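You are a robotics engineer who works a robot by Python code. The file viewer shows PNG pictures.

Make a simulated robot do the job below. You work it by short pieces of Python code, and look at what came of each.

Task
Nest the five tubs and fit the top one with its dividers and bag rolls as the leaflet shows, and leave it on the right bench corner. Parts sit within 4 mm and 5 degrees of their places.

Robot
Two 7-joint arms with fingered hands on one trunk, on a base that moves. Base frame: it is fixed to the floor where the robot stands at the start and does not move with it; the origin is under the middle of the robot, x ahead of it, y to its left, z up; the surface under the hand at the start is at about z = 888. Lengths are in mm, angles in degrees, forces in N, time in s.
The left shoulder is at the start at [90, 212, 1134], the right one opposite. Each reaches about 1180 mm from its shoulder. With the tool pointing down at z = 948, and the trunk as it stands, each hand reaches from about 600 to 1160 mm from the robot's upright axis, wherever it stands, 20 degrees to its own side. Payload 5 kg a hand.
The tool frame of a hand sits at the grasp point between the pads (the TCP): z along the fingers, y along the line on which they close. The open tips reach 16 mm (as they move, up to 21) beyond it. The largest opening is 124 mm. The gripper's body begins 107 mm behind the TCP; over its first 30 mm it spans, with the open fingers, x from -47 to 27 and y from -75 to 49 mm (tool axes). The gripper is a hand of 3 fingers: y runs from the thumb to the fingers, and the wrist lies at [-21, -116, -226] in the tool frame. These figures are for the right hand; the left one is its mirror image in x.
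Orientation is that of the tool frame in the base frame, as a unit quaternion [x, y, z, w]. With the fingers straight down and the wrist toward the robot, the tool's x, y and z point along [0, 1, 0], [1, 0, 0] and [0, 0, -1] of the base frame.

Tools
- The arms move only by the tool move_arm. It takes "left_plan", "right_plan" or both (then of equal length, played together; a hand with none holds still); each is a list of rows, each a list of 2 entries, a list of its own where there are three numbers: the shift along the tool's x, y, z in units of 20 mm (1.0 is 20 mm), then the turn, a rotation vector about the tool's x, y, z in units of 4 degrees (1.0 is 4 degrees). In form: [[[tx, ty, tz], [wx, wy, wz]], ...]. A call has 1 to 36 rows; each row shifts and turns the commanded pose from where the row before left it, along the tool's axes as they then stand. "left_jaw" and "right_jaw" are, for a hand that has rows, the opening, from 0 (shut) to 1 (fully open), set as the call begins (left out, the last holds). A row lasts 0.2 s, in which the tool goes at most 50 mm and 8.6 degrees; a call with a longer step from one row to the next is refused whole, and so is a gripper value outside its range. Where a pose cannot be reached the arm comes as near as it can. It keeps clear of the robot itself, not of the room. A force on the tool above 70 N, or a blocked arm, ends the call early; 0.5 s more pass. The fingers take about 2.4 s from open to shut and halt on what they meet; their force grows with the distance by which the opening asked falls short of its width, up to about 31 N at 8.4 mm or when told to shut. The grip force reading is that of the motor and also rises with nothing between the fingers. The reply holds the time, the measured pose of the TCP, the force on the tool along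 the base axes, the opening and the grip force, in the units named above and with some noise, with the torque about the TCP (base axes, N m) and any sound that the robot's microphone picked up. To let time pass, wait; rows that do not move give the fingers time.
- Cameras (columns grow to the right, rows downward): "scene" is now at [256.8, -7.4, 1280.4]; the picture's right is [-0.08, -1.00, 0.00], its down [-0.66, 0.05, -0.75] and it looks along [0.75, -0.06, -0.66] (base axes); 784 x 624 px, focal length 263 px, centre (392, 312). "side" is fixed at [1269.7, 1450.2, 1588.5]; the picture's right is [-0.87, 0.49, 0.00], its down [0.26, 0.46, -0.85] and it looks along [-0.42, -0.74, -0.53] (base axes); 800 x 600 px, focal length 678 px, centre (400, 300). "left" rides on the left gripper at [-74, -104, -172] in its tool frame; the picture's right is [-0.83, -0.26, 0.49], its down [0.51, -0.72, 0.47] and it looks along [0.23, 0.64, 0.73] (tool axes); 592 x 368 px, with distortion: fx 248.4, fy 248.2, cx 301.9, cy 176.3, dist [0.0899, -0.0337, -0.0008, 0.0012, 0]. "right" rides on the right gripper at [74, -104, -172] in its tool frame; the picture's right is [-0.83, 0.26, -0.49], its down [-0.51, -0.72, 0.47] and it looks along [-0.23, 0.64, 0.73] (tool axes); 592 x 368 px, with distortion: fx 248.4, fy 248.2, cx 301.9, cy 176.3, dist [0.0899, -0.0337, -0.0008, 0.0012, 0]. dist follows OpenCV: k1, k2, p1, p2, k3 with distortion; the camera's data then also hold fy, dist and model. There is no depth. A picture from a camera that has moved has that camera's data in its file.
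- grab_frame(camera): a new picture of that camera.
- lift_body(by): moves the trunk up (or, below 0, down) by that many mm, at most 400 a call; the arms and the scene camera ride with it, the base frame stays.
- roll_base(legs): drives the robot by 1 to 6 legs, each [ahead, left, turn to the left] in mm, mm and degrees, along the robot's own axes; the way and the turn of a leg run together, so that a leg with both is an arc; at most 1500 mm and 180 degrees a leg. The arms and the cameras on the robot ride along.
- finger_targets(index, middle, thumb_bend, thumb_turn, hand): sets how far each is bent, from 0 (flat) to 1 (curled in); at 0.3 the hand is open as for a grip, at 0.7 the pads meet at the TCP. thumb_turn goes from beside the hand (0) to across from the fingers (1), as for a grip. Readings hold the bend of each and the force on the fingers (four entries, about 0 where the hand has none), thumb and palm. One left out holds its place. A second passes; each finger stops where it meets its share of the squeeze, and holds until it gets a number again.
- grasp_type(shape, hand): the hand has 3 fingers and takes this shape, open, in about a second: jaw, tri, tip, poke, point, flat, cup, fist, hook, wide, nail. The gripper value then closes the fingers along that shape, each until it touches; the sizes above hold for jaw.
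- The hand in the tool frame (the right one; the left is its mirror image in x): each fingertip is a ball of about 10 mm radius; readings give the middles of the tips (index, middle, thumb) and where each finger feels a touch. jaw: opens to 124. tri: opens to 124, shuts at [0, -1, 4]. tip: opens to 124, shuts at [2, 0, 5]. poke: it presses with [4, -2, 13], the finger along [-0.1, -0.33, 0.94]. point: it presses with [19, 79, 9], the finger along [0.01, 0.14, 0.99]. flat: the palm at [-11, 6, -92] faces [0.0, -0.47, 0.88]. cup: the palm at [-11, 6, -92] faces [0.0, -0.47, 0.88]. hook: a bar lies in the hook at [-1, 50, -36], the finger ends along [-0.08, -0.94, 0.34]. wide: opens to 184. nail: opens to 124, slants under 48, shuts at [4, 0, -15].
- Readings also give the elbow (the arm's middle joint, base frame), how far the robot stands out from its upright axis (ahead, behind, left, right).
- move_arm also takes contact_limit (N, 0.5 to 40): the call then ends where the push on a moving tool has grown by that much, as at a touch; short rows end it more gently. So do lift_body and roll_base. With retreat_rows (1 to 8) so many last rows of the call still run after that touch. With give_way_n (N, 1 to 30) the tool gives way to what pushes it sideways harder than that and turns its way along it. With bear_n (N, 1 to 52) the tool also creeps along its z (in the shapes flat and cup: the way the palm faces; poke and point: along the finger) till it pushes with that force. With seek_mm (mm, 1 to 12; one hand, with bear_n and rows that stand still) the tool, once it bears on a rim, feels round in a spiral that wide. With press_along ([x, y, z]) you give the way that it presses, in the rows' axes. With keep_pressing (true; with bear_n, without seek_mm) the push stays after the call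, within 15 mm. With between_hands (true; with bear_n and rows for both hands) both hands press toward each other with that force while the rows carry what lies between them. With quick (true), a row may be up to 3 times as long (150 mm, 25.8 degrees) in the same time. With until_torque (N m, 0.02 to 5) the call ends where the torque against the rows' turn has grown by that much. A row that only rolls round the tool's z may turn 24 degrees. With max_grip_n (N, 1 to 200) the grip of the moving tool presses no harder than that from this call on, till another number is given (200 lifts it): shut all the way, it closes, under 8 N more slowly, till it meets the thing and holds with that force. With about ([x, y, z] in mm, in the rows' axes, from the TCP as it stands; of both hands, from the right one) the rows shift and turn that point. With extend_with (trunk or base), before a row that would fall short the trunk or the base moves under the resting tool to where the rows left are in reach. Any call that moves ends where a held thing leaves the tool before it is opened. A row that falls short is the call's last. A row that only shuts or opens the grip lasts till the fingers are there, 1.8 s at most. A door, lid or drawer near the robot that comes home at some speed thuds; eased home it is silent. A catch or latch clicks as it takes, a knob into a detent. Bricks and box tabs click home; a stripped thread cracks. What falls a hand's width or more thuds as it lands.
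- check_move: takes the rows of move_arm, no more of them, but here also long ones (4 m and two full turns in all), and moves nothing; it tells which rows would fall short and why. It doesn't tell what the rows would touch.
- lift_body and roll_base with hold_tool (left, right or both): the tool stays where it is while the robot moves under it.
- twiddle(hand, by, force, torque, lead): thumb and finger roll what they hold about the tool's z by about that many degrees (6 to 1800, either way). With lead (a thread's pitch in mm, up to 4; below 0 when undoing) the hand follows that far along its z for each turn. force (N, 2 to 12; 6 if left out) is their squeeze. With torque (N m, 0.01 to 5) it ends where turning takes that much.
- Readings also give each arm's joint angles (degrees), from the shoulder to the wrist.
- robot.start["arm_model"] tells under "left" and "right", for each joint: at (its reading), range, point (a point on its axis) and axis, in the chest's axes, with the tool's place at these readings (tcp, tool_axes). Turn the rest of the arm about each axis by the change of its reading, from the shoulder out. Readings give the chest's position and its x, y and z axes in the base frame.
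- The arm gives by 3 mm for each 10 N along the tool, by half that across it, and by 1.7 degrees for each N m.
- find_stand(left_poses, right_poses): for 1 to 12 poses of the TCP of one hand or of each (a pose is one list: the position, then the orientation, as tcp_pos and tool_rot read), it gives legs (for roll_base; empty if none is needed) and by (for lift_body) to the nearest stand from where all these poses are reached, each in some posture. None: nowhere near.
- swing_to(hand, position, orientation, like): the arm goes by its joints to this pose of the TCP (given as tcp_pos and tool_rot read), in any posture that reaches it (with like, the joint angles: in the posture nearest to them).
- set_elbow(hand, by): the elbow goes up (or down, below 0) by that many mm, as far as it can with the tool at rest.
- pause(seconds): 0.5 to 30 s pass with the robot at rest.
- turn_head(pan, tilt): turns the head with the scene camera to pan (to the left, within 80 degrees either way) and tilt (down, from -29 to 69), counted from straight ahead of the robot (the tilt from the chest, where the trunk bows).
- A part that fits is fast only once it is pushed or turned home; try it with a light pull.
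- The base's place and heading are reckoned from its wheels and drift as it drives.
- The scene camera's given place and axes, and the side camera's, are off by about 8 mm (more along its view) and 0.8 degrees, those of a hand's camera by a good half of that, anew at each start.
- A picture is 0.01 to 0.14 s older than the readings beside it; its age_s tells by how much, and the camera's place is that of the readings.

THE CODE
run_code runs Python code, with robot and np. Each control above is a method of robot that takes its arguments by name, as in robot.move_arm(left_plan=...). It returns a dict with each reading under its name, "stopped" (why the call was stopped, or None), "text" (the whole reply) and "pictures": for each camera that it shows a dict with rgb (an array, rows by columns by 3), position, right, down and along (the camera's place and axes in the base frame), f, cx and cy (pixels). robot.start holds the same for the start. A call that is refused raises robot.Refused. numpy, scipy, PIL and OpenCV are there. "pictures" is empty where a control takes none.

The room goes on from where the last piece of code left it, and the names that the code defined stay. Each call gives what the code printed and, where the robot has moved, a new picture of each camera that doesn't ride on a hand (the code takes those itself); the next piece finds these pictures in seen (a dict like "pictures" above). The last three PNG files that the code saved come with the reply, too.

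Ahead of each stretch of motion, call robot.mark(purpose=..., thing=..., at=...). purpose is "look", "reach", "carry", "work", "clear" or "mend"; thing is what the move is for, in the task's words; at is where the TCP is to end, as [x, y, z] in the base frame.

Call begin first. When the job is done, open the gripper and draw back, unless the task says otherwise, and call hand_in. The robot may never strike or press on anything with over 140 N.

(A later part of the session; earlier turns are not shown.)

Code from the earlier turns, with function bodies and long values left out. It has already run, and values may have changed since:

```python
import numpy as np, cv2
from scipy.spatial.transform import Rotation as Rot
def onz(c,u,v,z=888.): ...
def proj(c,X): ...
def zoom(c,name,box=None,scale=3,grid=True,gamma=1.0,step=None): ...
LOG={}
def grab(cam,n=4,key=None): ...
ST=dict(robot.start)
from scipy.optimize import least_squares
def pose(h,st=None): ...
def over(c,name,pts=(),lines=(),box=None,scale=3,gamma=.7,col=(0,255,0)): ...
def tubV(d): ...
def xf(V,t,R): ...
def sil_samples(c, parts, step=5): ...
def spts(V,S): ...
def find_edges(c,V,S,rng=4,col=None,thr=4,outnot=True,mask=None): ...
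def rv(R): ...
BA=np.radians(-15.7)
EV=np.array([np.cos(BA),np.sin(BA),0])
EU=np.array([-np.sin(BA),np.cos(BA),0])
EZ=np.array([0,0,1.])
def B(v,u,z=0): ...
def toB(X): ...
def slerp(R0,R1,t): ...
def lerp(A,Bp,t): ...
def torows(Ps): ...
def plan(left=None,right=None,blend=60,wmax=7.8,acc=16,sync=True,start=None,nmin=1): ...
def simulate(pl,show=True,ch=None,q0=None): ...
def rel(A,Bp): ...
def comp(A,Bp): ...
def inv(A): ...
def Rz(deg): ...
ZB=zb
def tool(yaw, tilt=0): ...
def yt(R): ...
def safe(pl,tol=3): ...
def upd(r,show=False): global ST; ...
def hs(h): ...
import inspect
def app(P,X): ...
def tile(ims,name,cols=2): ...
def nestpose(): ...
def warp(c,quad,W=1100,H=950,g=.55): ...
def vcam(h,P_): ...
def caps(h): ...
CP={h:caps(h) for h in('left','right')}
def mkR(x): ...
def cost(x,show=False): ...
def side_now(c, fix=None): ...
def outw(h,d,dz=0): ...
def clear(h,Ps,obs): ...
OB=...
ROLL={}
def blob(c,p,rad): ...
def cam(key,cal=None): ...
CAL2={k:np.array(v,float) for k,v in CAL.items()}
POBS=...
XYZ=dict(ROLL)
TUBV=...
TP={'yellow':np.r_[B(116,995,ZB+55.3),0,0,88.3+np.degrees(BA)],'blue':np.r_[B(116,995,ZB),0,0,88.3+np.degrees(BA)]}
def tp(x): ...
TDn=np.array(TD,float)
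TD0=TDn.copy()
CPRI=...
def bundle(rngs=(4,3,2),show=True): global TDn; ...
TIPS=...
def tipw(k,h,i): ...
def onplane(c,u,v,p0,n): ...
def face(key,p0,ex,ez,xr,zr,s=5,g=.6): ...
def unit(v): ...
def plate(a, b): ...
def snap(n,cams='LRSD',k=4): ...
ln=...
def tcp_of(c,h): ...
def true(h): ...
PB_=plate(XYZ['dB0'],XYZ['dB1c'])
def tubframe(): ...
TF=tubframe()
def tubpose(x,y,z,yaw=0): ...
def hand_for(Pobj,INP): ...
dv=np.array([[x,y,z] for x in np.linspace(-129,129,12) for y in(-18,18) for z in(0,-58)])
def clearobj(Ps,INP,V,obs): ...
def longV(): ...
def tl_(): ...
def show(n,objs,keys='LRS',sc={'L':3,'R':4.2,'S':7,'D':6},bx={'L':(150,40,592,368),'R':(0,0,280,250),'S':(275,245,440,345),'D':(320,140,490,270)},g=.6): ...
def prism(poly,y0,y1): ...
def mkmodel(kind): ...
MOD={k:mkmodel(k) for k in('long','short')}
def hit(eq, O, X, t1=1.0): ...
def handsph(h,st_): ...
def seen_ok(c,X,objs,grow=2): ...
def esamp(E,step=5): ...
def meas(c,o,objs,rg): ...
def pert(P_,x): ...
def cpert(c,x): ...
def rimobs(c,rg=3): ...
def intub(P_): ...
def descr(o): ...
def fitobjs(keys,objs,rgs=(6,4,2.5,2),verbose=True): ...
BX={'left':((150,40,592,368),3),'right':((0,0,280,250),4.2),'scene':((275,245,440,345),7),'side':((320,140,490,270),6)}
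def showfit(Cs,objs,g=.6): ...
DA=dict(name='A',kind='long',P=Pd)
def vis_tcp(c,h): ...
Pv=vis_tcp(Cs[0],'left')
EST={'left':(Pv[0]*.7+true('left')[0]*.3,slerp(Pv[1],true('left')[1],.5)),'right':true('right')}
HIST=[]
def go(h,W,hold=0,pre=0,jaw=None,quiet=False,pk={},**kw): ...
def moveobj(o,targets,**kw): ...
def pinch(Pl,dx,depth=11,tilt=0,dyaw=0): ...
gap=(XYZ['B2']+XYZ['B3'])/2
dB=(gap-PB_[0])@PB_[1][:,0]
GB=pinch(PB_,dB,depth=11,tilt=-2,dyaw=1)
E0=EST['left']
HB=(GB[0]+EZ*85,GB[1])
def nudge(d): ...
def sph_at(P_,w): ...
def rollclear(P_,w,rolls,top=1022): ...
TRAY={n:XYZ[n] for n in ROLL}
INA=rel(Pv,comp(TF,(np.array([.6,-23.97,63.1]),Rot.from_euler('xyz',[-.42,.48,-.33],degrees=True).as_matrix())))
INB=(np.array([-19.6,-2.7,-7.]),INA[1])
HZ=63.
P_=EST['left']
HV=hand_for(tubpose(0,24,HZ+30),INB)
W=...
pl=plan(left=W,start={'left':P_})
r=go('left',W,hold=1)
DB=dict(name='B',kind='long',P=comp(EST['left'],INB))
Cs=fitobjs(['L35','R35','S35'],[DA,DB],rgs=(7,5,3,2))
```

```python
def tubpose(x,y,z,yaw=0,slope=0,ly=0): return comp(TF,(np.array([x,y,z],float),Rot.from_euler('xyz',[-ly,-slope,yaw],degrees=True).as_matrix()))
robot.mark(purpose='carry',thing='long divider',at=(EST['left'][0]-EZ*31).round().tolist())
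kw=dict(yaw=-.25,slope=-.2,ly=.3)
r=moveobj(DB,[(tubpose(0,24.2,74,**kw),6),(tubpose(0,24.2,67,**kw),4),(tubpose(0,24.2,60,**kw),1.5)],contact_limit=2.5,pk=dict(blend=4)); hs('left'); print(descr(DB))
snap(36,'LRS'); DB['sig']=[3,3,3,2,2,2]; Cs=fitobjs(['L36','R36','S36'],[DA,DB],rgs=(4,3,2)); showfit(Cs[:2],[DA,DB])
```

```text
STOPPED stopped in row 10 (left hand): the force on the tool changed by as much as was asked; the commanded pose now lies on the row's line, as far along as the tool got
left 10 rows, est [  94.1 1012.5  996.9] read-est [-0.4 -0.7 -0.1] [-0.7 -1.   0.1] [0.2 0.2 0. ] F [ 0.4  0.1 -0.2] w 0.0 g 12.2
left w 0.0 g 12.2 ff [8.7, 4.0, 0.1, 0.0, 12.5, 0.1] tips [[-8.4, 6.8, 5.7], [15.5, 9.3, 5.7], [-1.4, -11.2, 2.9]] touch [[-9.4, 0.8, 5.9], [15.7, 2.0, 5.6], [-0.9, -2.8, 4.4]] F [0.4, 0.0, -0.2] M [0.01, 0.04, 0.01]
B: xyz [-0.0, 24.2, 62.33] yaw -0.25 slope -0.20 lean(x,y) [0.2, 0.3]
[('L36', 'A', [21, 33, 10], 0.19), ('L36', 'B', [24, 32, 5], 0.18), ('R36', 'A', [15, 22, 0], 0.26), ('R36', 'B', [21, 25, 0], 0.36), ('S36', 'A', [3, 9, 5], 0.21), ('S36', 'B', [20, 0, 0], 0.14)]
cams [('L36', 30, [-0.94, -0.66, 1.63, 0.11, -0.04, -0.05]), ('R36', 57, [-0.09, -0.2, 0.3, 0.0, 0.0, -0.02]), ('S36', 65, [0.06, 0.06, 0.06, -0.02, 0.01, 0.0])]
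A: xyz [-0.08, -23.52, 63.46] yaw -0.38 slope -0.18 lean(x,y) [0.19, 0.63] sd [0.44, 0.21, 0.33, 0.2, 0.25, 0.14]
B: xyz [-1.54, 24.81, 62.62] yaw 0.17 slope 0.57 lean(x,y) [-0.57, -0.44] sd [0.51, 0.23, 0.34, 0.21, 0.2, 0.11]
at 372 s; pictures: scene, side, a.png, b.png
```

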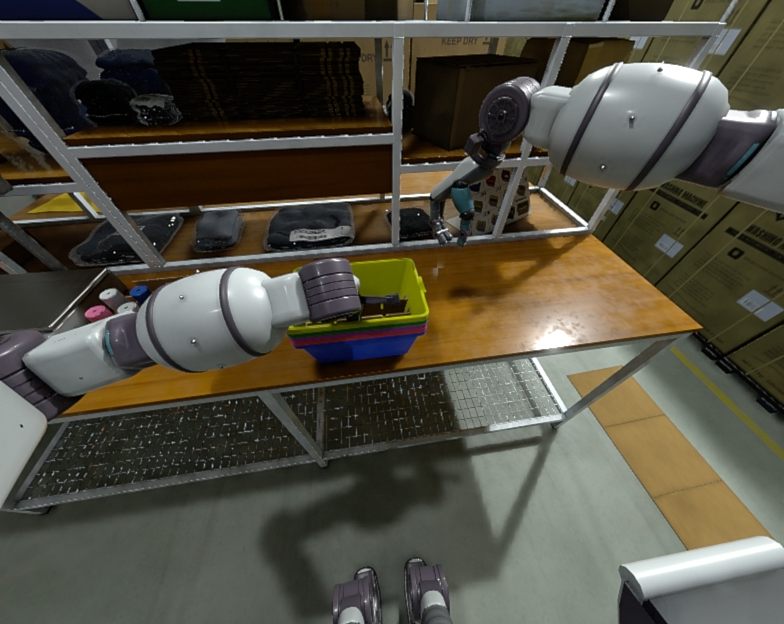

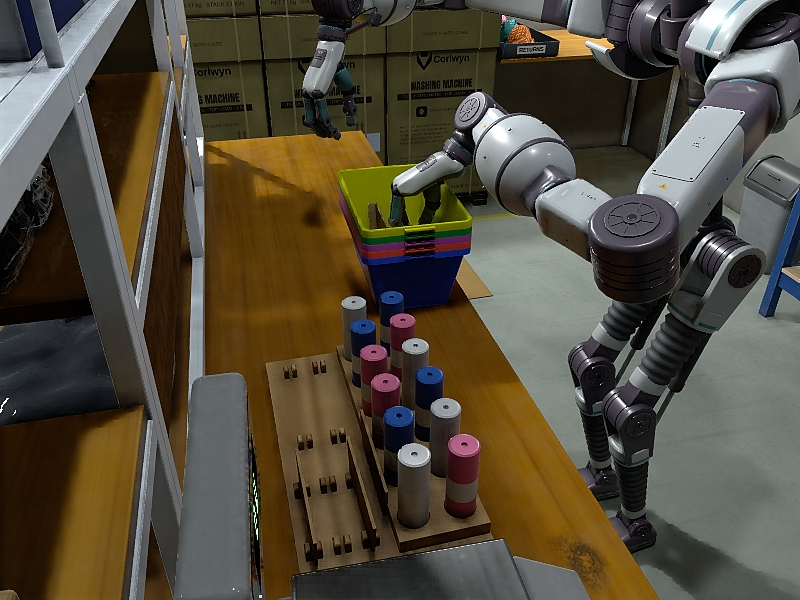

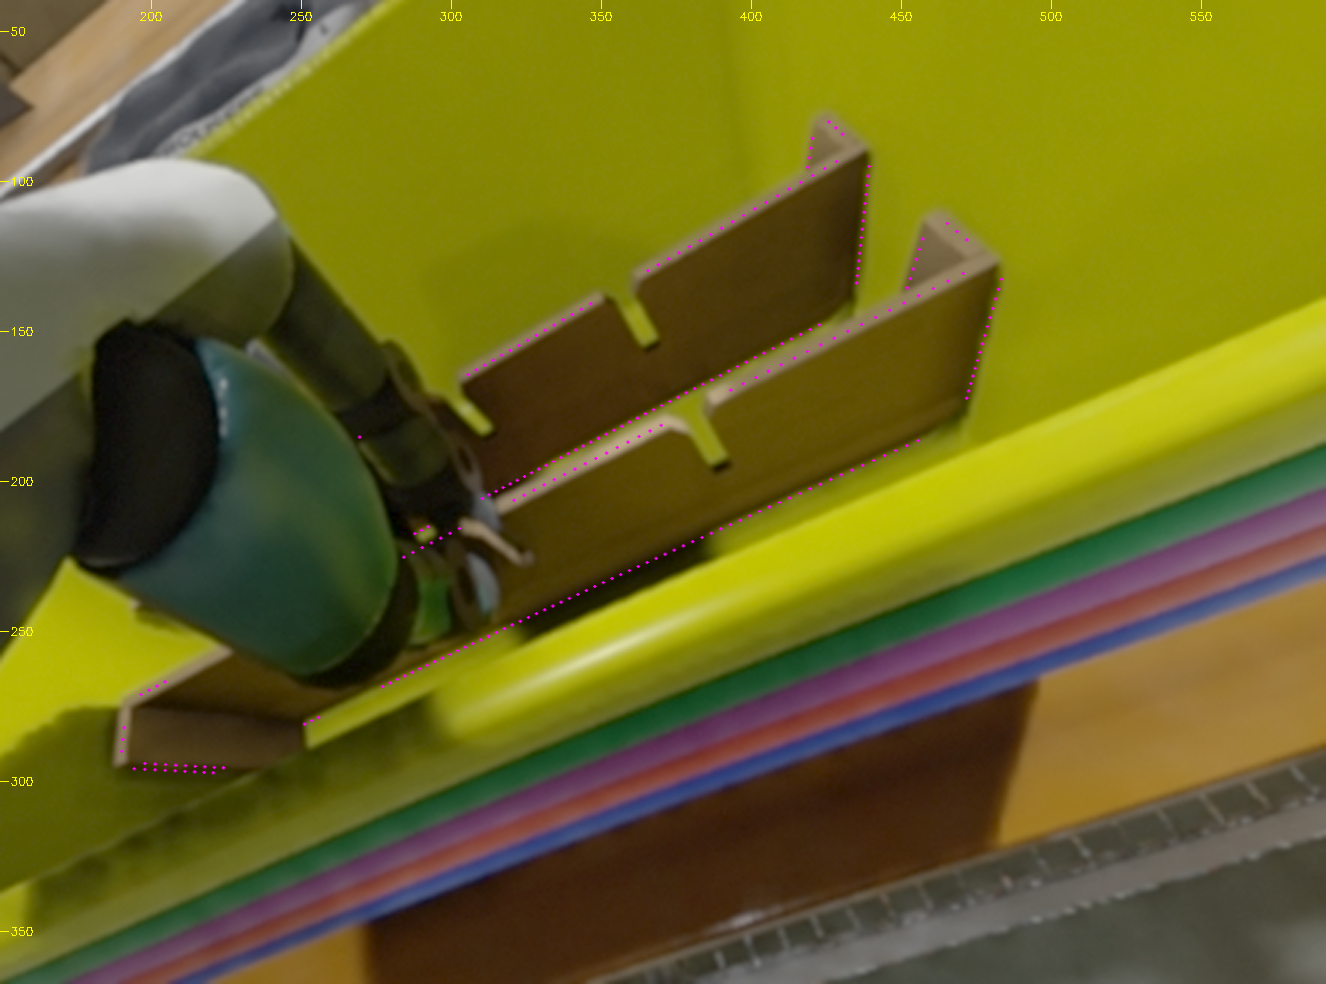

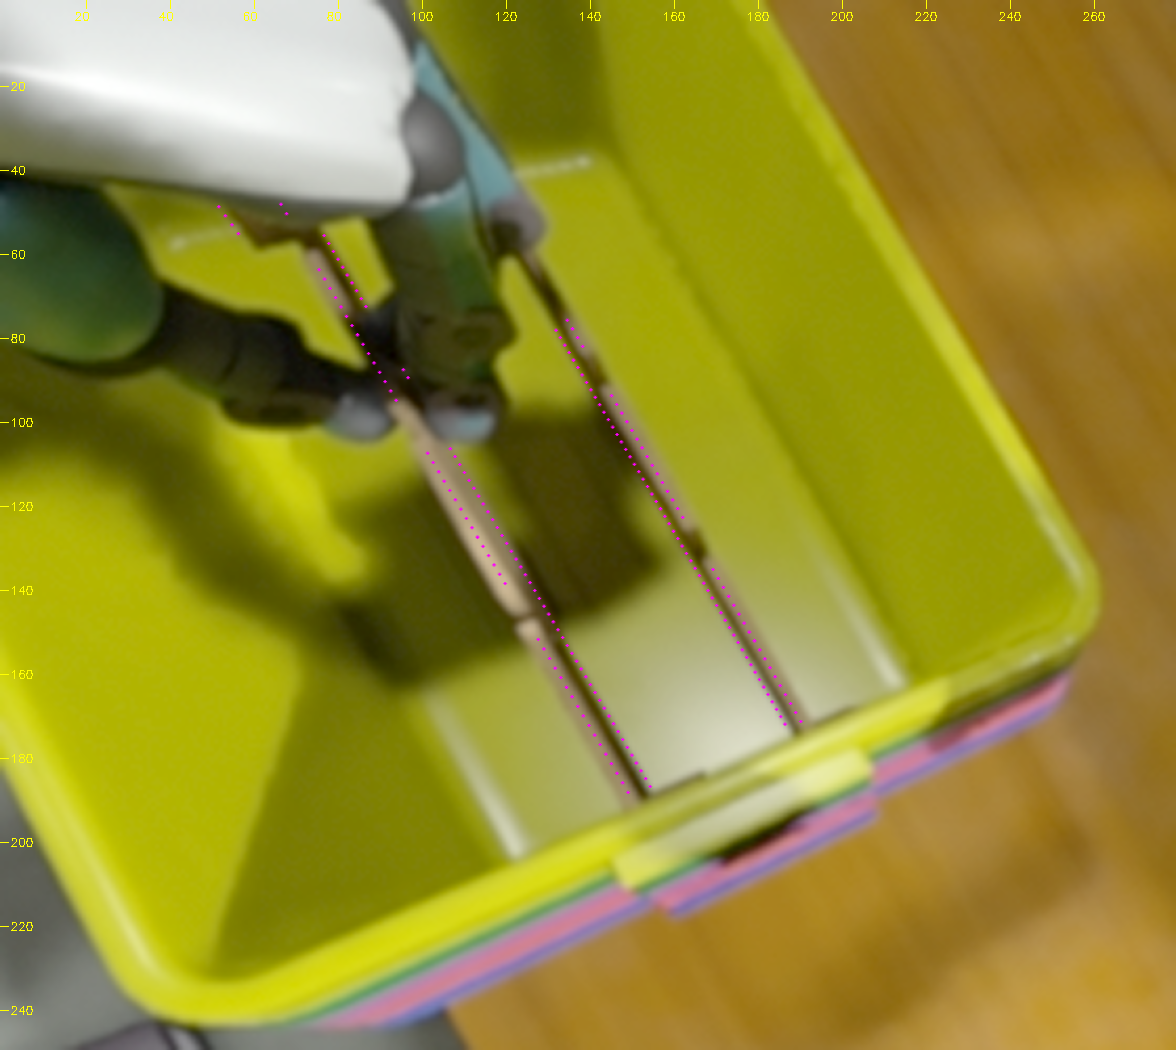

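```python
grab('side',6,'D36')
tile([zoom(LOG['L33'],None,(135,270,295,368),6,gamma=.55),zoom(LOG['L34'],None,(50,240,210,368),6,gamma=.5)],'a.png',1)
zoom(LOG['D36'],'b.png',(285,395,410,575),7,gamma=.6)
```

```text
at 372 s; pictures: a.png, b.png
```

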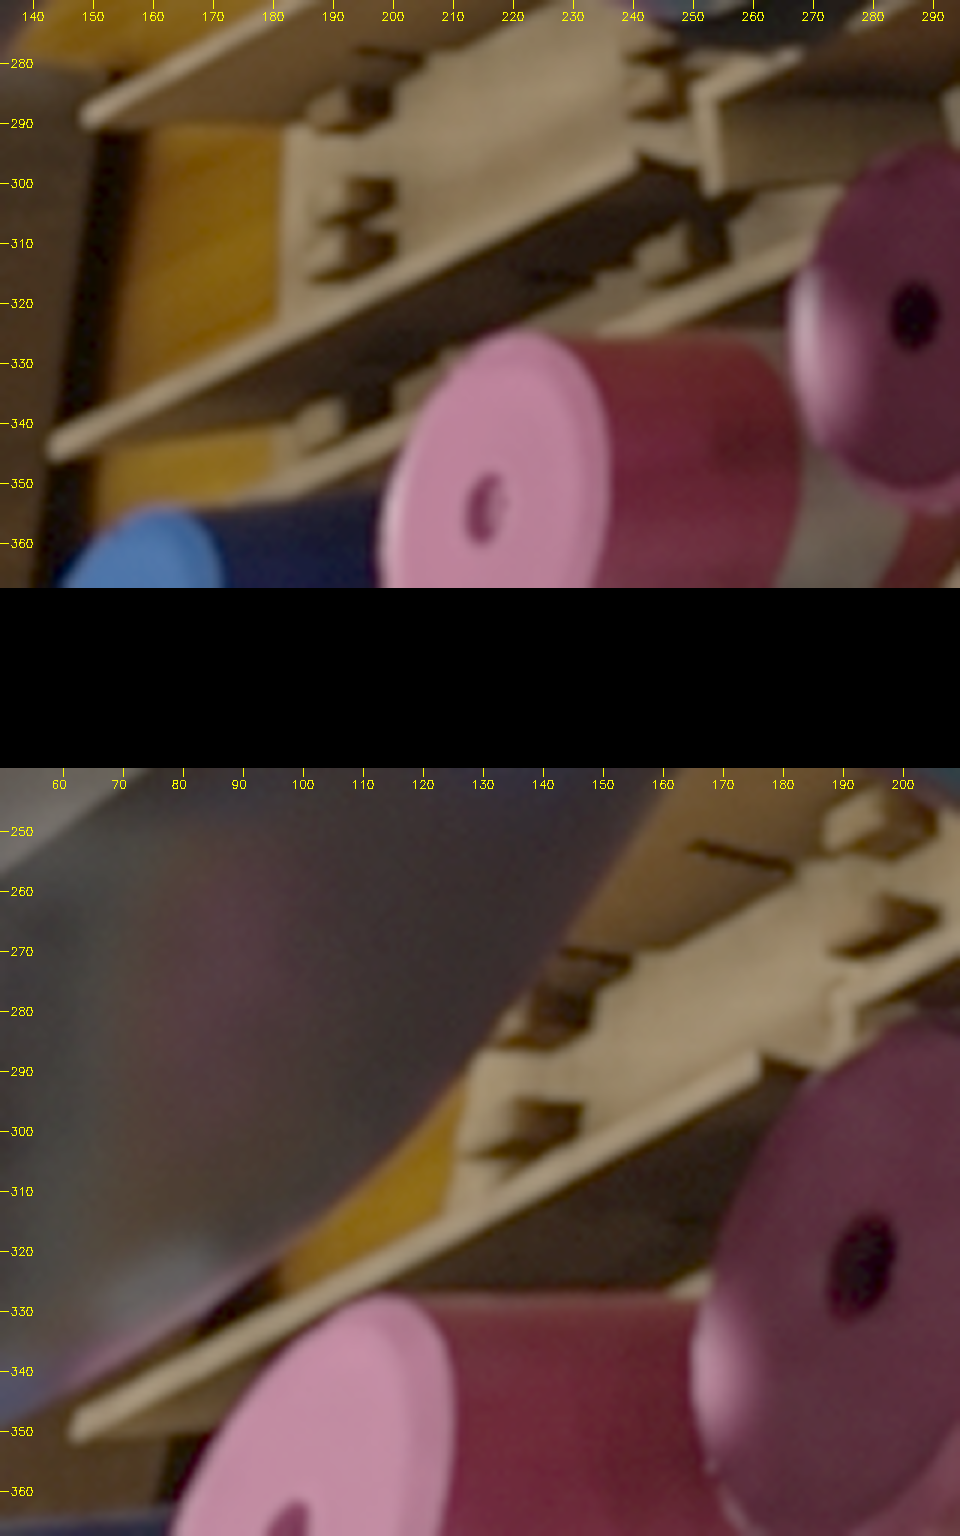

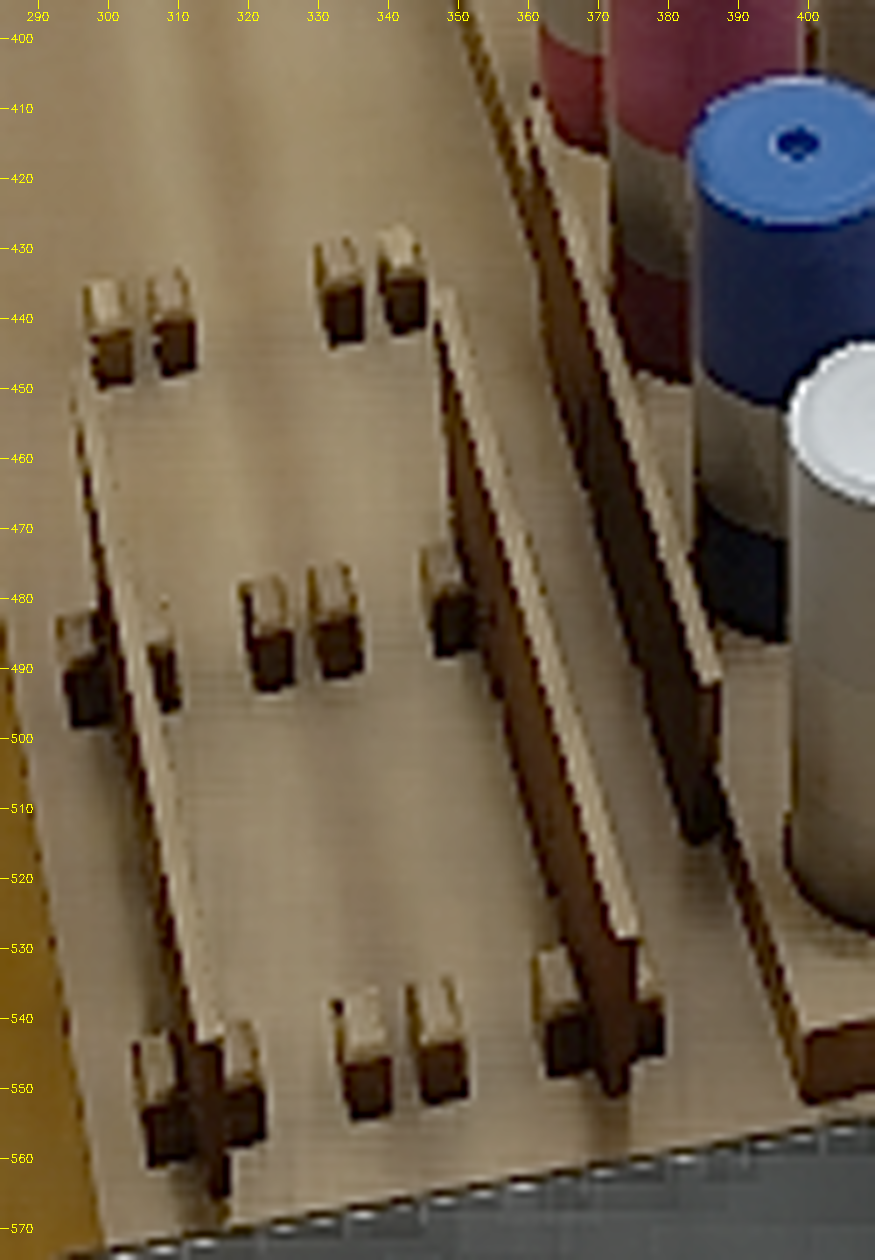

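```python
new=[('D36','deS1a',296.2,446.7,.7),('D36','deS1b',314.2,543,.5),('D36','deS2a',347.8,435.3,.5),('D36','deS2b',374,528.5,.5),('D36','deS3a',361.3,408.3,.6),('D36','deS3b',386,492,.5),
('L33','deS1b',148.5,289.3,.6),('L33','deS2a',240.5,296,.6),('L33','deS2b',143,344.7,.6),('L34','deS2a',176,288.8,.6),('L34','deS2b',61.5,349.8,.6),('L28','deS1a',172.5,271.3,.7),
('L33','B1',474.3,244.5,.6),('L33','B2',370.7,286.3,.6),('L33','B3',287,322.2,.6),('L33','B4',215.8,354.3,.6),('L34','B1',481,186,.8),('L34','B2',315.3,263.3,.8),('L34','B3',193,322.5,.8),
('L33','dBf0',459.5,167.3,.7),('L33','dB0',470.5,180,.7),('L33','dB1c',252.5,285.7,.7),('L33','dBf1',253.3,300,.7),
('L28','dAf0',451,113.5,.7),('L28','dA0',466,126.8,.7),('L28','dA1',187,280,.7),('L28','dBf0',503.3,158.3,.7),('L28','dB0',528.5,179.5,.7),('L28','dB1c',184.5,343.5,.7)]
POBS+=new
for k,n,u,v,s in new:
    if n not in XYZ: XYZ[n]=onz(cam(k),u,v,955.8)
VP={}
def bundle(rngs=(2,2),show=True):
    global TDn
    names=sorted(set(o[1] for o in POBS)); cams=['scene','side','left','right']; hv=sorted(set(k for k in [o[0] for o in POBS]+[t[0] for t in TUBV] if k[0] in 'LRS'))
    x=np.r_[np.concatenate([CAL2[k] for k in cams]),TP['yellow'],TP['blue'],TDn[:5],np.concatenate([VP.get(k,np.zeros(6)) for k in hv]),np.concatenate([XYZ[n] for n in names])]; nv=41+6*len(hv)
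    def un(x): return {k:x[6*i:6*i+6] for i,k in enumerate(cams)},{'yellow':x[24:30],'blue':x[30:36]},np.r_[x[36:41],TD0[5:]],dict(zip(names,x[nv:].reshape(-1,3))),dict(zip(hv,x[41:nv].reshape(-1,6)))
    byv={}
    for o in POBS: byv.setdefault(o[0],[]).append(o)
    cv=lambda k,cal,vp:cpert(cam(k,cal),vp[k]) if k in vp else cam(k,cal)
    for rg in rngs:
        cal,T_,td,XX,vp=un(x); E=[]
        for k,col in TUBV:
            c=cv(k,cal,vp); parts=[xf(V,*tp(T_[col])) for V in tubV(td)]
            if col=='yellow': parts=parts[1:]
            S=sil_samples(c,parts,4)
            if len(S):
                if col=='yellow' and k[0]=='L' and k!='L26': X=spts(parts[0],S); S=S[seen_ok(c,X,[],4)&(X[:,2]>1070)]
                S,e,n=find_edges(c,np.vstack(parts),S,rg*(1.6 if k[0]=='L' else 1),col); E.append((k,col,S,e,n))
        def res(x,split=False):
            cal,T_,td,XX,vp=un(x); out=[]; V=tubV(td); C={k:cv(k,cal,vp) for k in set(byv)|set(e[0] for e in E)}
            for k,os_ in byv.items():
                out.append(((proj(C[k],[XX[o[1]] for o in os_])-[o[2:4] for o in os_])/np.array([[o[4]] for o in os_])).ravel())
            for k,col,S,e,n in E:
                W=xf(V[1] if col=='yellow' else np.vstack(V),*tp(T_[col])); out.append(((proj(C[k],spts(W,S))-e)*n).sum(1)/.8 if len(S) else np.zeros(0))
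            if split: return out
            out+=[(proj(cam(k,cal),tipw(k,h,i))[0]-[u,v])/(1.8 if k[0] in 'LR' else 1.1) for k,h,i,u,v in TIPS]
            out+=[(cal[k]-CPRI[k][0])/CPRI[k][1] for k in cams]+[vp[k]/([1,1,1,.12,.12,.12] if k[0]!='S' else [.2,.2,.2,.02,.02,.02]) for k in hv]
            y,b=T_['yellow'],T_['blue']; zs=np.array([XX[n][2] for n in ROLL if n in XX]); dz=np.array([XX[n][2] for n in XX if n[0]=='d'])
            out+=[[(b[2]-ZB)/1.,b[3]/.05,b[4]/.05,y[3]/.3,y[4]/.3,(y[2]-b[2]-55)/1.5,(y[0]-b[0])/1.,(y[1]-b[1])/1.,(y[5]-b[5])/.4],(td[:5]-TD0[:5])/1.,(zs-zs.mean())/.3,(dz-dz.mean())/.3]
            return np.concatenate(out)
        sol=least_squares(res,x,loss='soft_l1',f_scale=1.5,x_scale='jac',max_nfev=15); x=sol.x
    cal,T_,TDn,XX,vp=un(x); CAL2.update(cal); TP.update(T_); XYZ.update(XX); VP.update(vp)
    if show:
        sd=np.sqrt(np.diag(np.linalg.inv(sol.jac.T@sol.jac)))
        for i,k in enumerate(cams): print(k,np.round(cal[k],2).tolist(),np.round(sd[6*i:6*i+6],2).tolist())
        for k in T_: print(k,toB(T_[k][:3]).round(2).tolist(),np.round(T_[k][3:]-[0,0,np.degrees(BA)],2).tolist())
        print('TD',TDn.round(2).tolist()); R_=res(x,True); print({k:v.round(1).tolist() for k,v in vp.items() if k[0]!='S'})
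        print([(k,round(float(np.sqrt(np.mean(r**2))),2)) for k,r in zip(byv,R_)],[(e[0],e[1],len(r),round(float(np.median(np.abs(r))*.8),2)) for e,r in zip(E,R_[len(byv):]) if len(r)])
TUBV+=[('L31','yellow'),('L32','yellow'),('L35','yellow'),('L36','yellow'),('D36','blue'),('D33','blue')]
TF_old=TF; bundle(); TF=tubframe()
for o in(DA,DB): o['P']=comp(TF,rel(TF_old,o['P']))
print(rel(TF_old,TF)[0].round(2))
for n in sorted(XYZ):
    if n[:2]=='de' or n[0] in 'BF': print(n,toB(XYZ[n]).round(1))
```

```text
scene [-0.44, -0.23, -0.27, 5.32, -1.44, 5.28] [0.13, 0.12, 0.08, 1.51, 1.64, 1.59]
side [-0.22, 0.31, 0.29, -8.11, -2.67, -2.96] [0.1, 0.11, 0.13, 2.3, 2.19, 2.72]
left [0.02, 0.27, -0.41, -0.36, 2.02, -0.73] [0.1, 0.12, 0.1, 0.8, 0.64, 0.81]
right [-0.11, -0.0, -0.43, -2.14, 4.03, 2.68] [0.13, 0.16, 0.14, 0.91, 0.84, 1.19]
yellow [117.54, 992.74, 942.55] [-0.11, 0.07, 88.8]
blue [117.18, 993.01, 888.27] [0.02, -0.02, 89.23]
TD [120.81, 69.81, 146.58, 96.62, 135.1, 5.62, 13.7, 12.65]
{'L26': [1.2, 0.5, -0.3, 0.1, 0.0, 0.0], 'L27': [-0.4, 0.1, -0.1, -0.0, -0.0, 0.0], 'L28': [-0.3, 0.0, 0.1, -0.0, -0.0, -0.0], 'L31': [-0.9, -0.7, -0.0, 0.1, -0.0, -0.1], 'L32': [0.4, 0.6, 0.3, -0.0, 0.1, -0.1], 'L33': [0.7, 0.2, -0.0, 0.0, 0.0, 0.1], 'L34': [-0.5, -0.3, 0.0, -0.0, 0.0, -0.0], 'L35': [0.0, -0.1, -0.1, -0.0, -0.0, -0.0], 'L36': [0.2, 0.2, 0.1, -0.0, -0.0, 0.0], 'R26': [0.2, 0.4, -0.1, 0.0, 0.0, 0.0], 'R27': [-0.5, 0.4, 0.1, -0.1, -0.0, -0.0]}
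[('D25', 0.53), ('S27', 1.09), ('S25', 0.32), ('L27', 0.63), ('D36', 0.26), ('L33', 0.53), ('L34', 0.31), ('L28', 0.22)] [('S26', 'yellow', 88, 0.12), ('S27', 'yellow', 90, 0.15), ('D25', 'yellow', 44, 0.12), ('R27', 'yellow', 91, 0.08), ('R26', 'yellow', 117, 0.15), ('L26', 'yellow', 107, 0.12), ('S27', 'blue', 32, 0.23), ('S26', 'blue', 32, 0.2), ('D27', 'blue', 28, 0.23), ('L26', 'blue', 27, 0.2), ('R26', 'blue', 34, 0.2), ('L31', 'yellow', 68, 0.06), ('L32', 'yellow', 34, 0.33), ('L35', 'yellow', 56, 0.1), ('L36', 'yellow', 30, 0.07), ('D36', 'blue', 30, 0.37), ('D33', 'blue', 27, 0.24)]
[-0.1  0.4 -0.5]
B1 [ 265.2 1275.1 1021.8]
B2 [ 264.1 1345.  1021.7]
B3 [ 263.4 1415.2 1021.7]
B4 [ 262.4 1485.  1021.7]
B5 [ 261.3 1555.5 1021.6]
B6 [ 260.5 1625.  1021.8]
F1 [ 202.9 1274.4 1021.7]
F2 [ 202.4 1344.3 1022.3]
F3 [ 200.8 1414.5 1021.7]
F4 [ 199.9 1484.  1021.5]
F5 [ 199.3 1554.9 1021.7]
F6 [ 198.3 1624.2 1021.6]
deS1a [ 390.2 1510.5  956.5]
deS1b [ 388.4 1669.7  956.5]
deS2a [ 319.8 1507.1  956.6]
deS2b [ 318.5 1666.7  956.5]
deS3a [ 291.1 1456.7  956.5]
deS3b [ 292.7 1616.5  956.5]
at 372 s; pictures: none, as the robot has not moved
```

```python
MOD['short']=None; s_=inspect.getsource(mkmodel).replace('a=79.3','a=79.7'); exec(s_); MOD['short']=mkmodel('short')
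PS={k:plate(XYZ['de'+k+'a'],XYZ['de'+k+'b']) for k in('S1','S2','S3')}
E0=EST['left']
robot.mark(purpose='clear',thing='long divider',at=(E0[0]+EZ*28).round().tolist())
r=go('left',[(E0[0]+EZ*28,E0[1],14)],pre=2,jaw=9)
G1=pinch(PS['S1'],-3.4,depth=8,tilt=1.5,dyaw=1.8)
robot.mark(purpose='reach',thing='short divider',at=G1[0].round().tolist())
W=[(E0[0]+EZ*130,E0[1],46,45),(B(215,1260,1135),slerp(E0[1],G1[1],.5)),(G1[0]+EZ*150,G1[1],46,70),(G1[0]+EZ*25,G1[1],30),(*G1,10)]
pl=plan(left=W,start={'left':EST['left']}); simulate(pl); print(clear('left',pl['left'][3:],OB))
r=go('left',W,jaw=17)
snap(37)
ln=[[XYZ['de'+k+'a'],XYZ['de'+k+'b']] for k in PS]
over(cam('L37'),'a.png',lines=ln,pts=[XYZ[n] for n in ROLL],scale=2.4,gamma=.55)
over(cam('D37'),'b.png',lines=ln,pts=[app(EST['left'],t) for t in ST['left_fingertips']],box=(240,400,400,570),scale=6,gamma=.5)
DB['sig']=DA['sig']=[2,2,1,1,1,1]; Cs=fitobjs(['R37','S37'],[DA,DB],rgs=(3,2))
```

```text
left 5 rows, est [  94.1 1012.5 1024.9] read-est [ 0.5 -1.2  0.3] [-0.1 -1.7 -0.5] [0.3 0.2 0.1] F [ 0.4 -0.9  0.5] w 7.3 g 0.1
left 24 rows err [0. 0.] q end [ 81.  55. -69.  58.  74. -45.   5.] margin [73. 60. 69. 15. 88. 16. 88.] elbow [ 488. 1029. 1231.]
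{'nest': 5, 'rolls': 47, 'rack': 52, 'scale': 78}
left 24 rows, est [ 390.2 1586.7  953. ] read-est [ 0.4 -1.6 -3.2] [ 0.9 -1.6 -2.5] [-0.1  0.2 -0.1] F [-0.5  0.2 -0.2] w 12.9 g 0.1
code6:27: RuntimeWarning: invalid value encountered in cast
  f=lambda X:((proj(c,X)-[x0,y0]+.5)*scale*16).astype(np.int32)
[('R37', 'A', [32, 40, 0], 0.11), ('R37', 'B', [39, 48, 0], 0.21), ('S37', 'A', [42, 16, 15], 0.17), ('S37', 'B', [40, 0, 0], 0.14)]
cams [('R37', 55, [-0.52, 0.14, -0.03, -0.02, -0.04, -0.05]), ('S37', 93, [-0.15, -0.05, 0.03, -0.02, -0.0, 0.01])]
A: xyz [0.76, -23.33, 64.1] yaw -0.27 slope -0.35 lean(x,y) [0.36, 0.83] sd [0.48, 0.22, 0.52, 0.19, 0.3, 0.13]
B: xyz [-1.14, 24.66, 62.87] yaw 0.12 slope -0.04 lean(x,y) [0.04, -0.99] sd [2.08, 0.23, 0.45, 0.22, 0.28, 0.12]
at 380 s; pictures: scene, side, a.png, b.png
```

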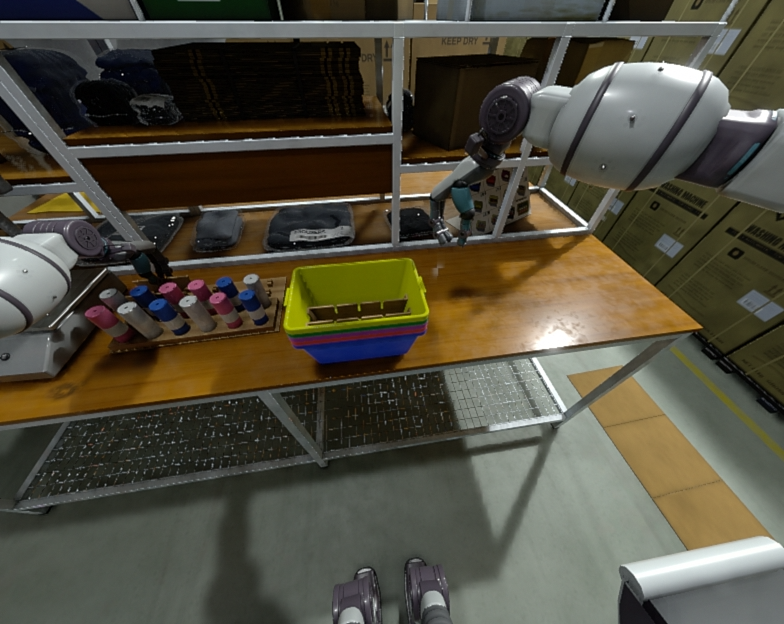

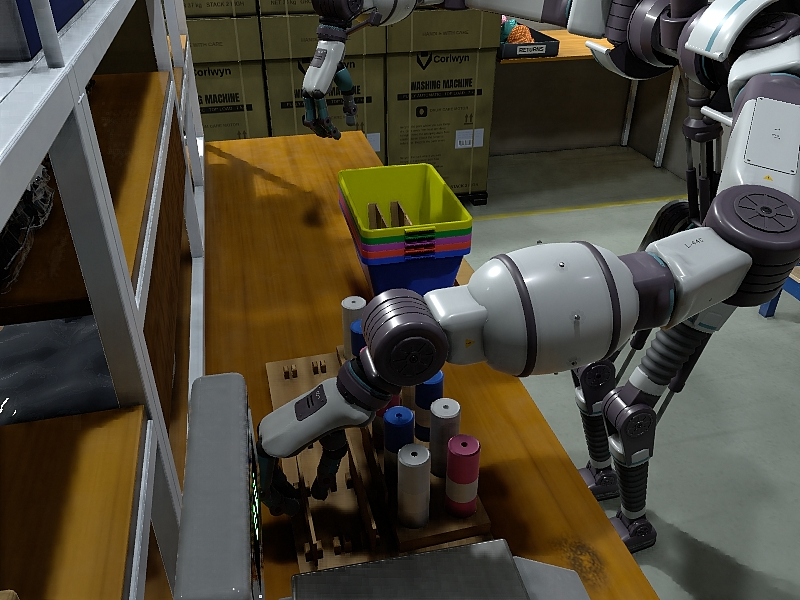

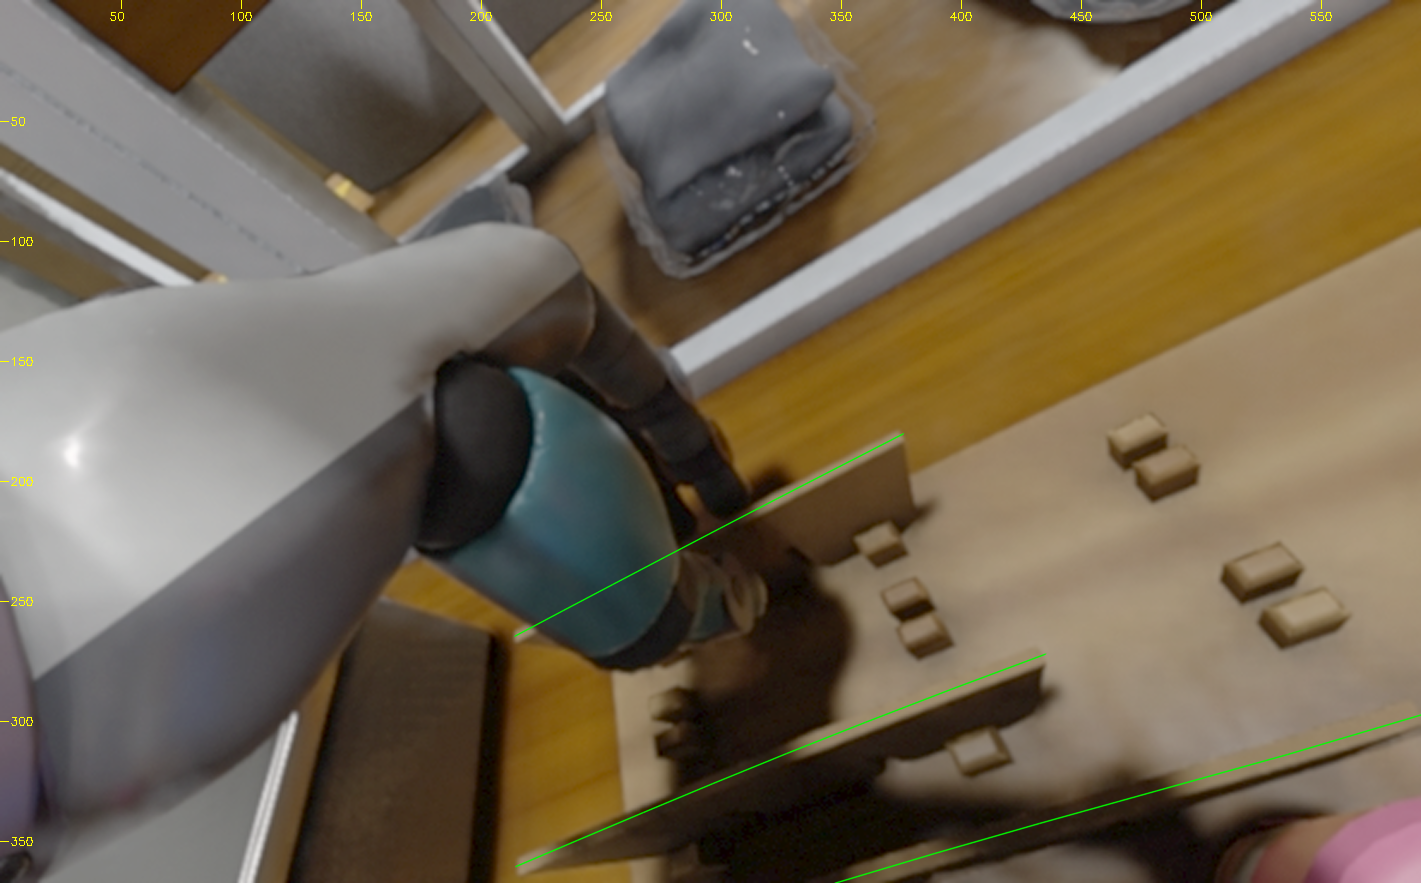

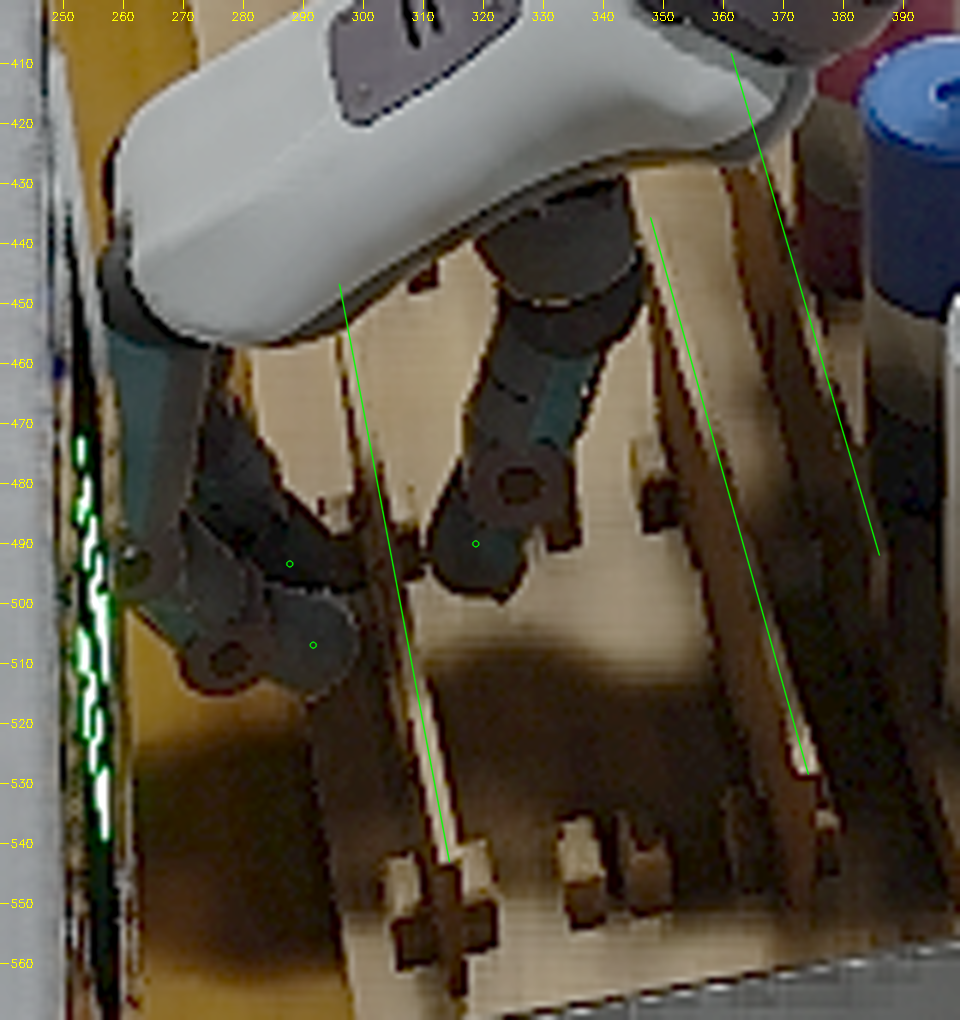

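```python
nudge([.4,-1.2,-2.2])
r=go('left',[],hold=4,jaw=0,max_grip_n=12); hs('left')
P_=EST['left']; i0=rel(P_,PS['S1']); IN1=(np.array([i0[0][0],-2.3,i0[0][2]]),INA[1]); print(i0[0].round(1))
def carry_short(x,IN,via):
    P_=EST['left']; HV=hand_for(tubpose(x,.6,HZ+58+9,-90),IN); print(toB(HV[0]),yt(HV[1]))
    return HV,via+[(B(250,1300,1165),slerp(P_[1],HV[1],.45)),(np.r_[HV[0][:2],1168],HV[1],46,40),(*HV,26)]
HV,W=carry_short(-59.4,IN1,[(P_[0]+EZ*25,P_[1],12),(P_[0]+EZ*185,P_[1],46,70)])
sv=np.array([[x,0,z] for x in np.linspace(-80,80,9) for z in(0,-58)])
pl=plan(left=W,start={'left':P_}); simulate(pl); print(clearobj(pl['left'],IN1,sv,{k:OB[k] for k in('nest','rolls')})); print([toB(p[0]).round().tolist() for p in pl['left']])
def handhand(Ps):
    R_=app(EST['right'],CP['right'][:,:3]); return round(min((np.linalg.norm(sph_at(p,10)[0][:,None]-R_[None],axis=2)-sph_at(p,10)[1][:,None]-CP['right'][None,:,3]).min() for p in Ps))
print('to right hand',handhand(pl['left']))
```

```text
left 4 rows, est [ 390.6 1585.5  950.8] read-est [ 0.3 -0.4 -1.1] [ 0.7 -0.4 -0.3] [-0.1  0.2 -0. ] F [ 0.1 -0.2 -0.7] w 1.9 g 12.0
left w 1.9 g 12.0 ff [7.6, 2.9, 0.0, 0.0, 10.2, 0.0] tips [[-8.7, 7.8, 5.0], [14.8, 9.1, 4.0], [-0.3, -11.8, 3.3]] touch [[-8.3, 0.6, 3.7], [15.8, 0.7, 3.2], [0.0, -2.4, 3.6]] F [0.1, -0.2, -0.7] M [0.0, -0.02, -0.01]
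[ 4.6 -1.  -5.8]
[ 111.2  930.7 1066.8] (np.float64(-102.0), np.float64(2.7), np.float64(0.9))
left 25 rows err [0. 0.] q end [ 83.  35. -69. 107.  88. -65. -22.] margin [ 81.  57.  78.  35.  72.  44. 150.] elbow [ 560.  876. 1197.]
{'nest': [392, 392, 392, 392, 392, 382, 346, 301, 256, 213, 172, 135, 101, 69, 43, 36, 36, 36, 36, 37, 37, 25, 0, 0, 0, 0], 'rolls': [104, 104, 104, 104, 104, 104, 100, 86, 78, 78, 81, 85, 88, 89, 90, 93, 115, 151, 194, 239, 286, 322, 324, 321, 320, 320]}
[[391.0, 1586.0, 951.0], [391.0, 1586.0, 963.0], [391.0, 1586.0, 987.0], [391.0, 1586.0, 1021.0], [391.0, 1586.0, 1066.0], [386.0, 1577.0, 1109.0], [371.0, 1547.0, 1137.0], [352.0, 1507.0, 1144.0], [332.0, 1467.0, 1148.0], [313.0, 1427.0, 1152.0], [293.0, 1387.0, 1156.0], [273.0, 1347.0, 1160.0], [254.0, 1306.0, 1163.0], [237.0, 1265.0, 1165.0], [221.0, 1223.0, 1166.0], [205.0, 1181.0, 1166.0], [190.0, 1139.0, 1166.0], [174.0, 1097.0, 1167.0], [158.0, 1055.0, 1167.0], [142.0, 1014.0, 1167.0], [127.0, 972.0, 1168.0], [114.0, 938.0, 1155.0], [111.0, 931.0, 1128.0], [111.0, 931.0, 1102.0], [111.0, 931.0, 1078.0], [111.0, 931.0, 1067.0]]
to right hand 110
at 382 s; pictures: scene, side
```

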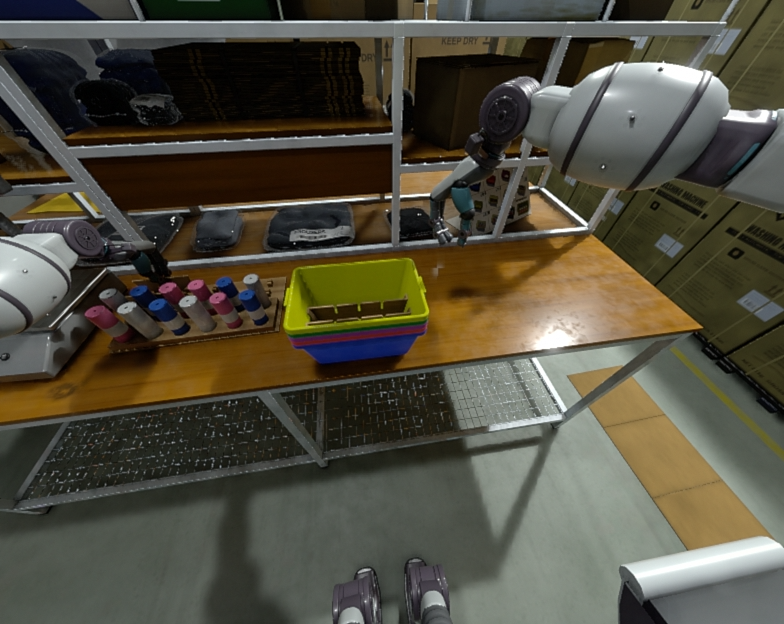

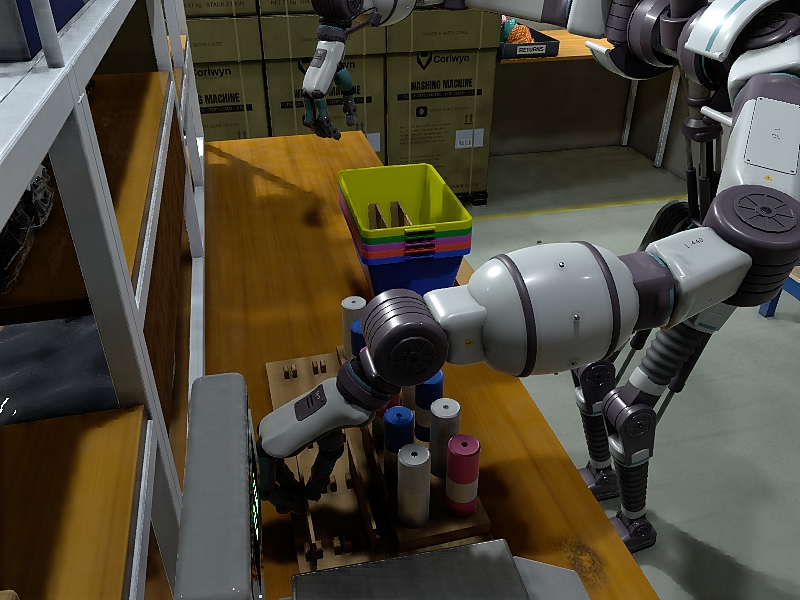

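```python
robot.mark(purpose='carry',thing='short divider',at=HV[0].round().tolist())
r=go('left',W,hold=1); hs('left'); snap(38)
D1=dict(name='S1',kind='short',P=comp(EST['left'],IN1)); DB['sig']=DA['sig']=[1,.5,.5,.4,.4,.3]
BX['left']=((170,60,592,368),3)
Cs=fitobjs(['L38','R38','S38'],[DA,DB,D1],rgs=(7,5,3,2)); showfit(Cs,[DA,DB,D1])
```

```text
left 26 rows, est [ 111.2  930.7 1066.8] read-est [-0.8  1.3  1.3] [0.2 2.7 2.4] [-0.1  0.2  0.1] F [-0.4 -0.6 -0.5] w 1.8 g 12.1
left w 1.8 g 12.1 ff [7.4, 2.8, 0.1, 0.1, 10.2, 0.0] tips [[-8.2, 8.1, 5.0], [14.8, 9.1, 4.0], [-2.0, -10.7, 3.1]] touch [[-7.5, 1.1, 3.5], [14.6, 2.0, 4.4], [-0.8, -3.4, 2.8]] F [-0.5, -0.5, -0.5] M [0.02, -0.03, -0.01]
[('L38', 'A', [0, 12, 0], 0.13), ('L38', 'B', [1, 8, 0], 0.16), ('L38', 'S1', [8, 12, 0], 0.39), ('R38', 'A', [0, 9, 0], 0.17), ('R38', 'S1', [17, 22, 0], 0.44), ('S38', 'A', [18, 17, 15], 0.15), ('S38', 'B', [12, 1, 0], 0.18), ('S38', 'S1', [15, 0, 0], 0.1)]
cams [('L38', 94, [-0.22, 0.35, 0.13, 0.01, -0.15, 0.07]), ('R38', 45, [1.8, 0.62, 1.05, -0.09, 0.01, -0.03]), ('S38', 78, [-0.33, -0.07, 0.22, -0.01, -0.01, -0.01])]
A: xyz [1.07, -23.16, 63.92] yaw -0.32 slope 0.04 lean(x,y) [-0.03, 0.69] sd [0.43, 0.39, 0.5, 0.38, 0.52, 0.25]
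B: xyz [-0.73, 24.83, 62.93] yaw 0.05 slope 0.01 lean(x,y) [-0.01, -1.07] sd [1.11, 0.37, 0.47, 0.35, 0.34, 0.21]
S1: xyz [-59.45, -0.82, 132.0] yaw -89.28 slope -0.58 lean(x,y) [-0.36, -0.59] sd [0.26, 0.35, 0.82, 0.41, 0.47, 0.19]
at 387 s; pictures: scene, side, a.png, b.png, c.png
```

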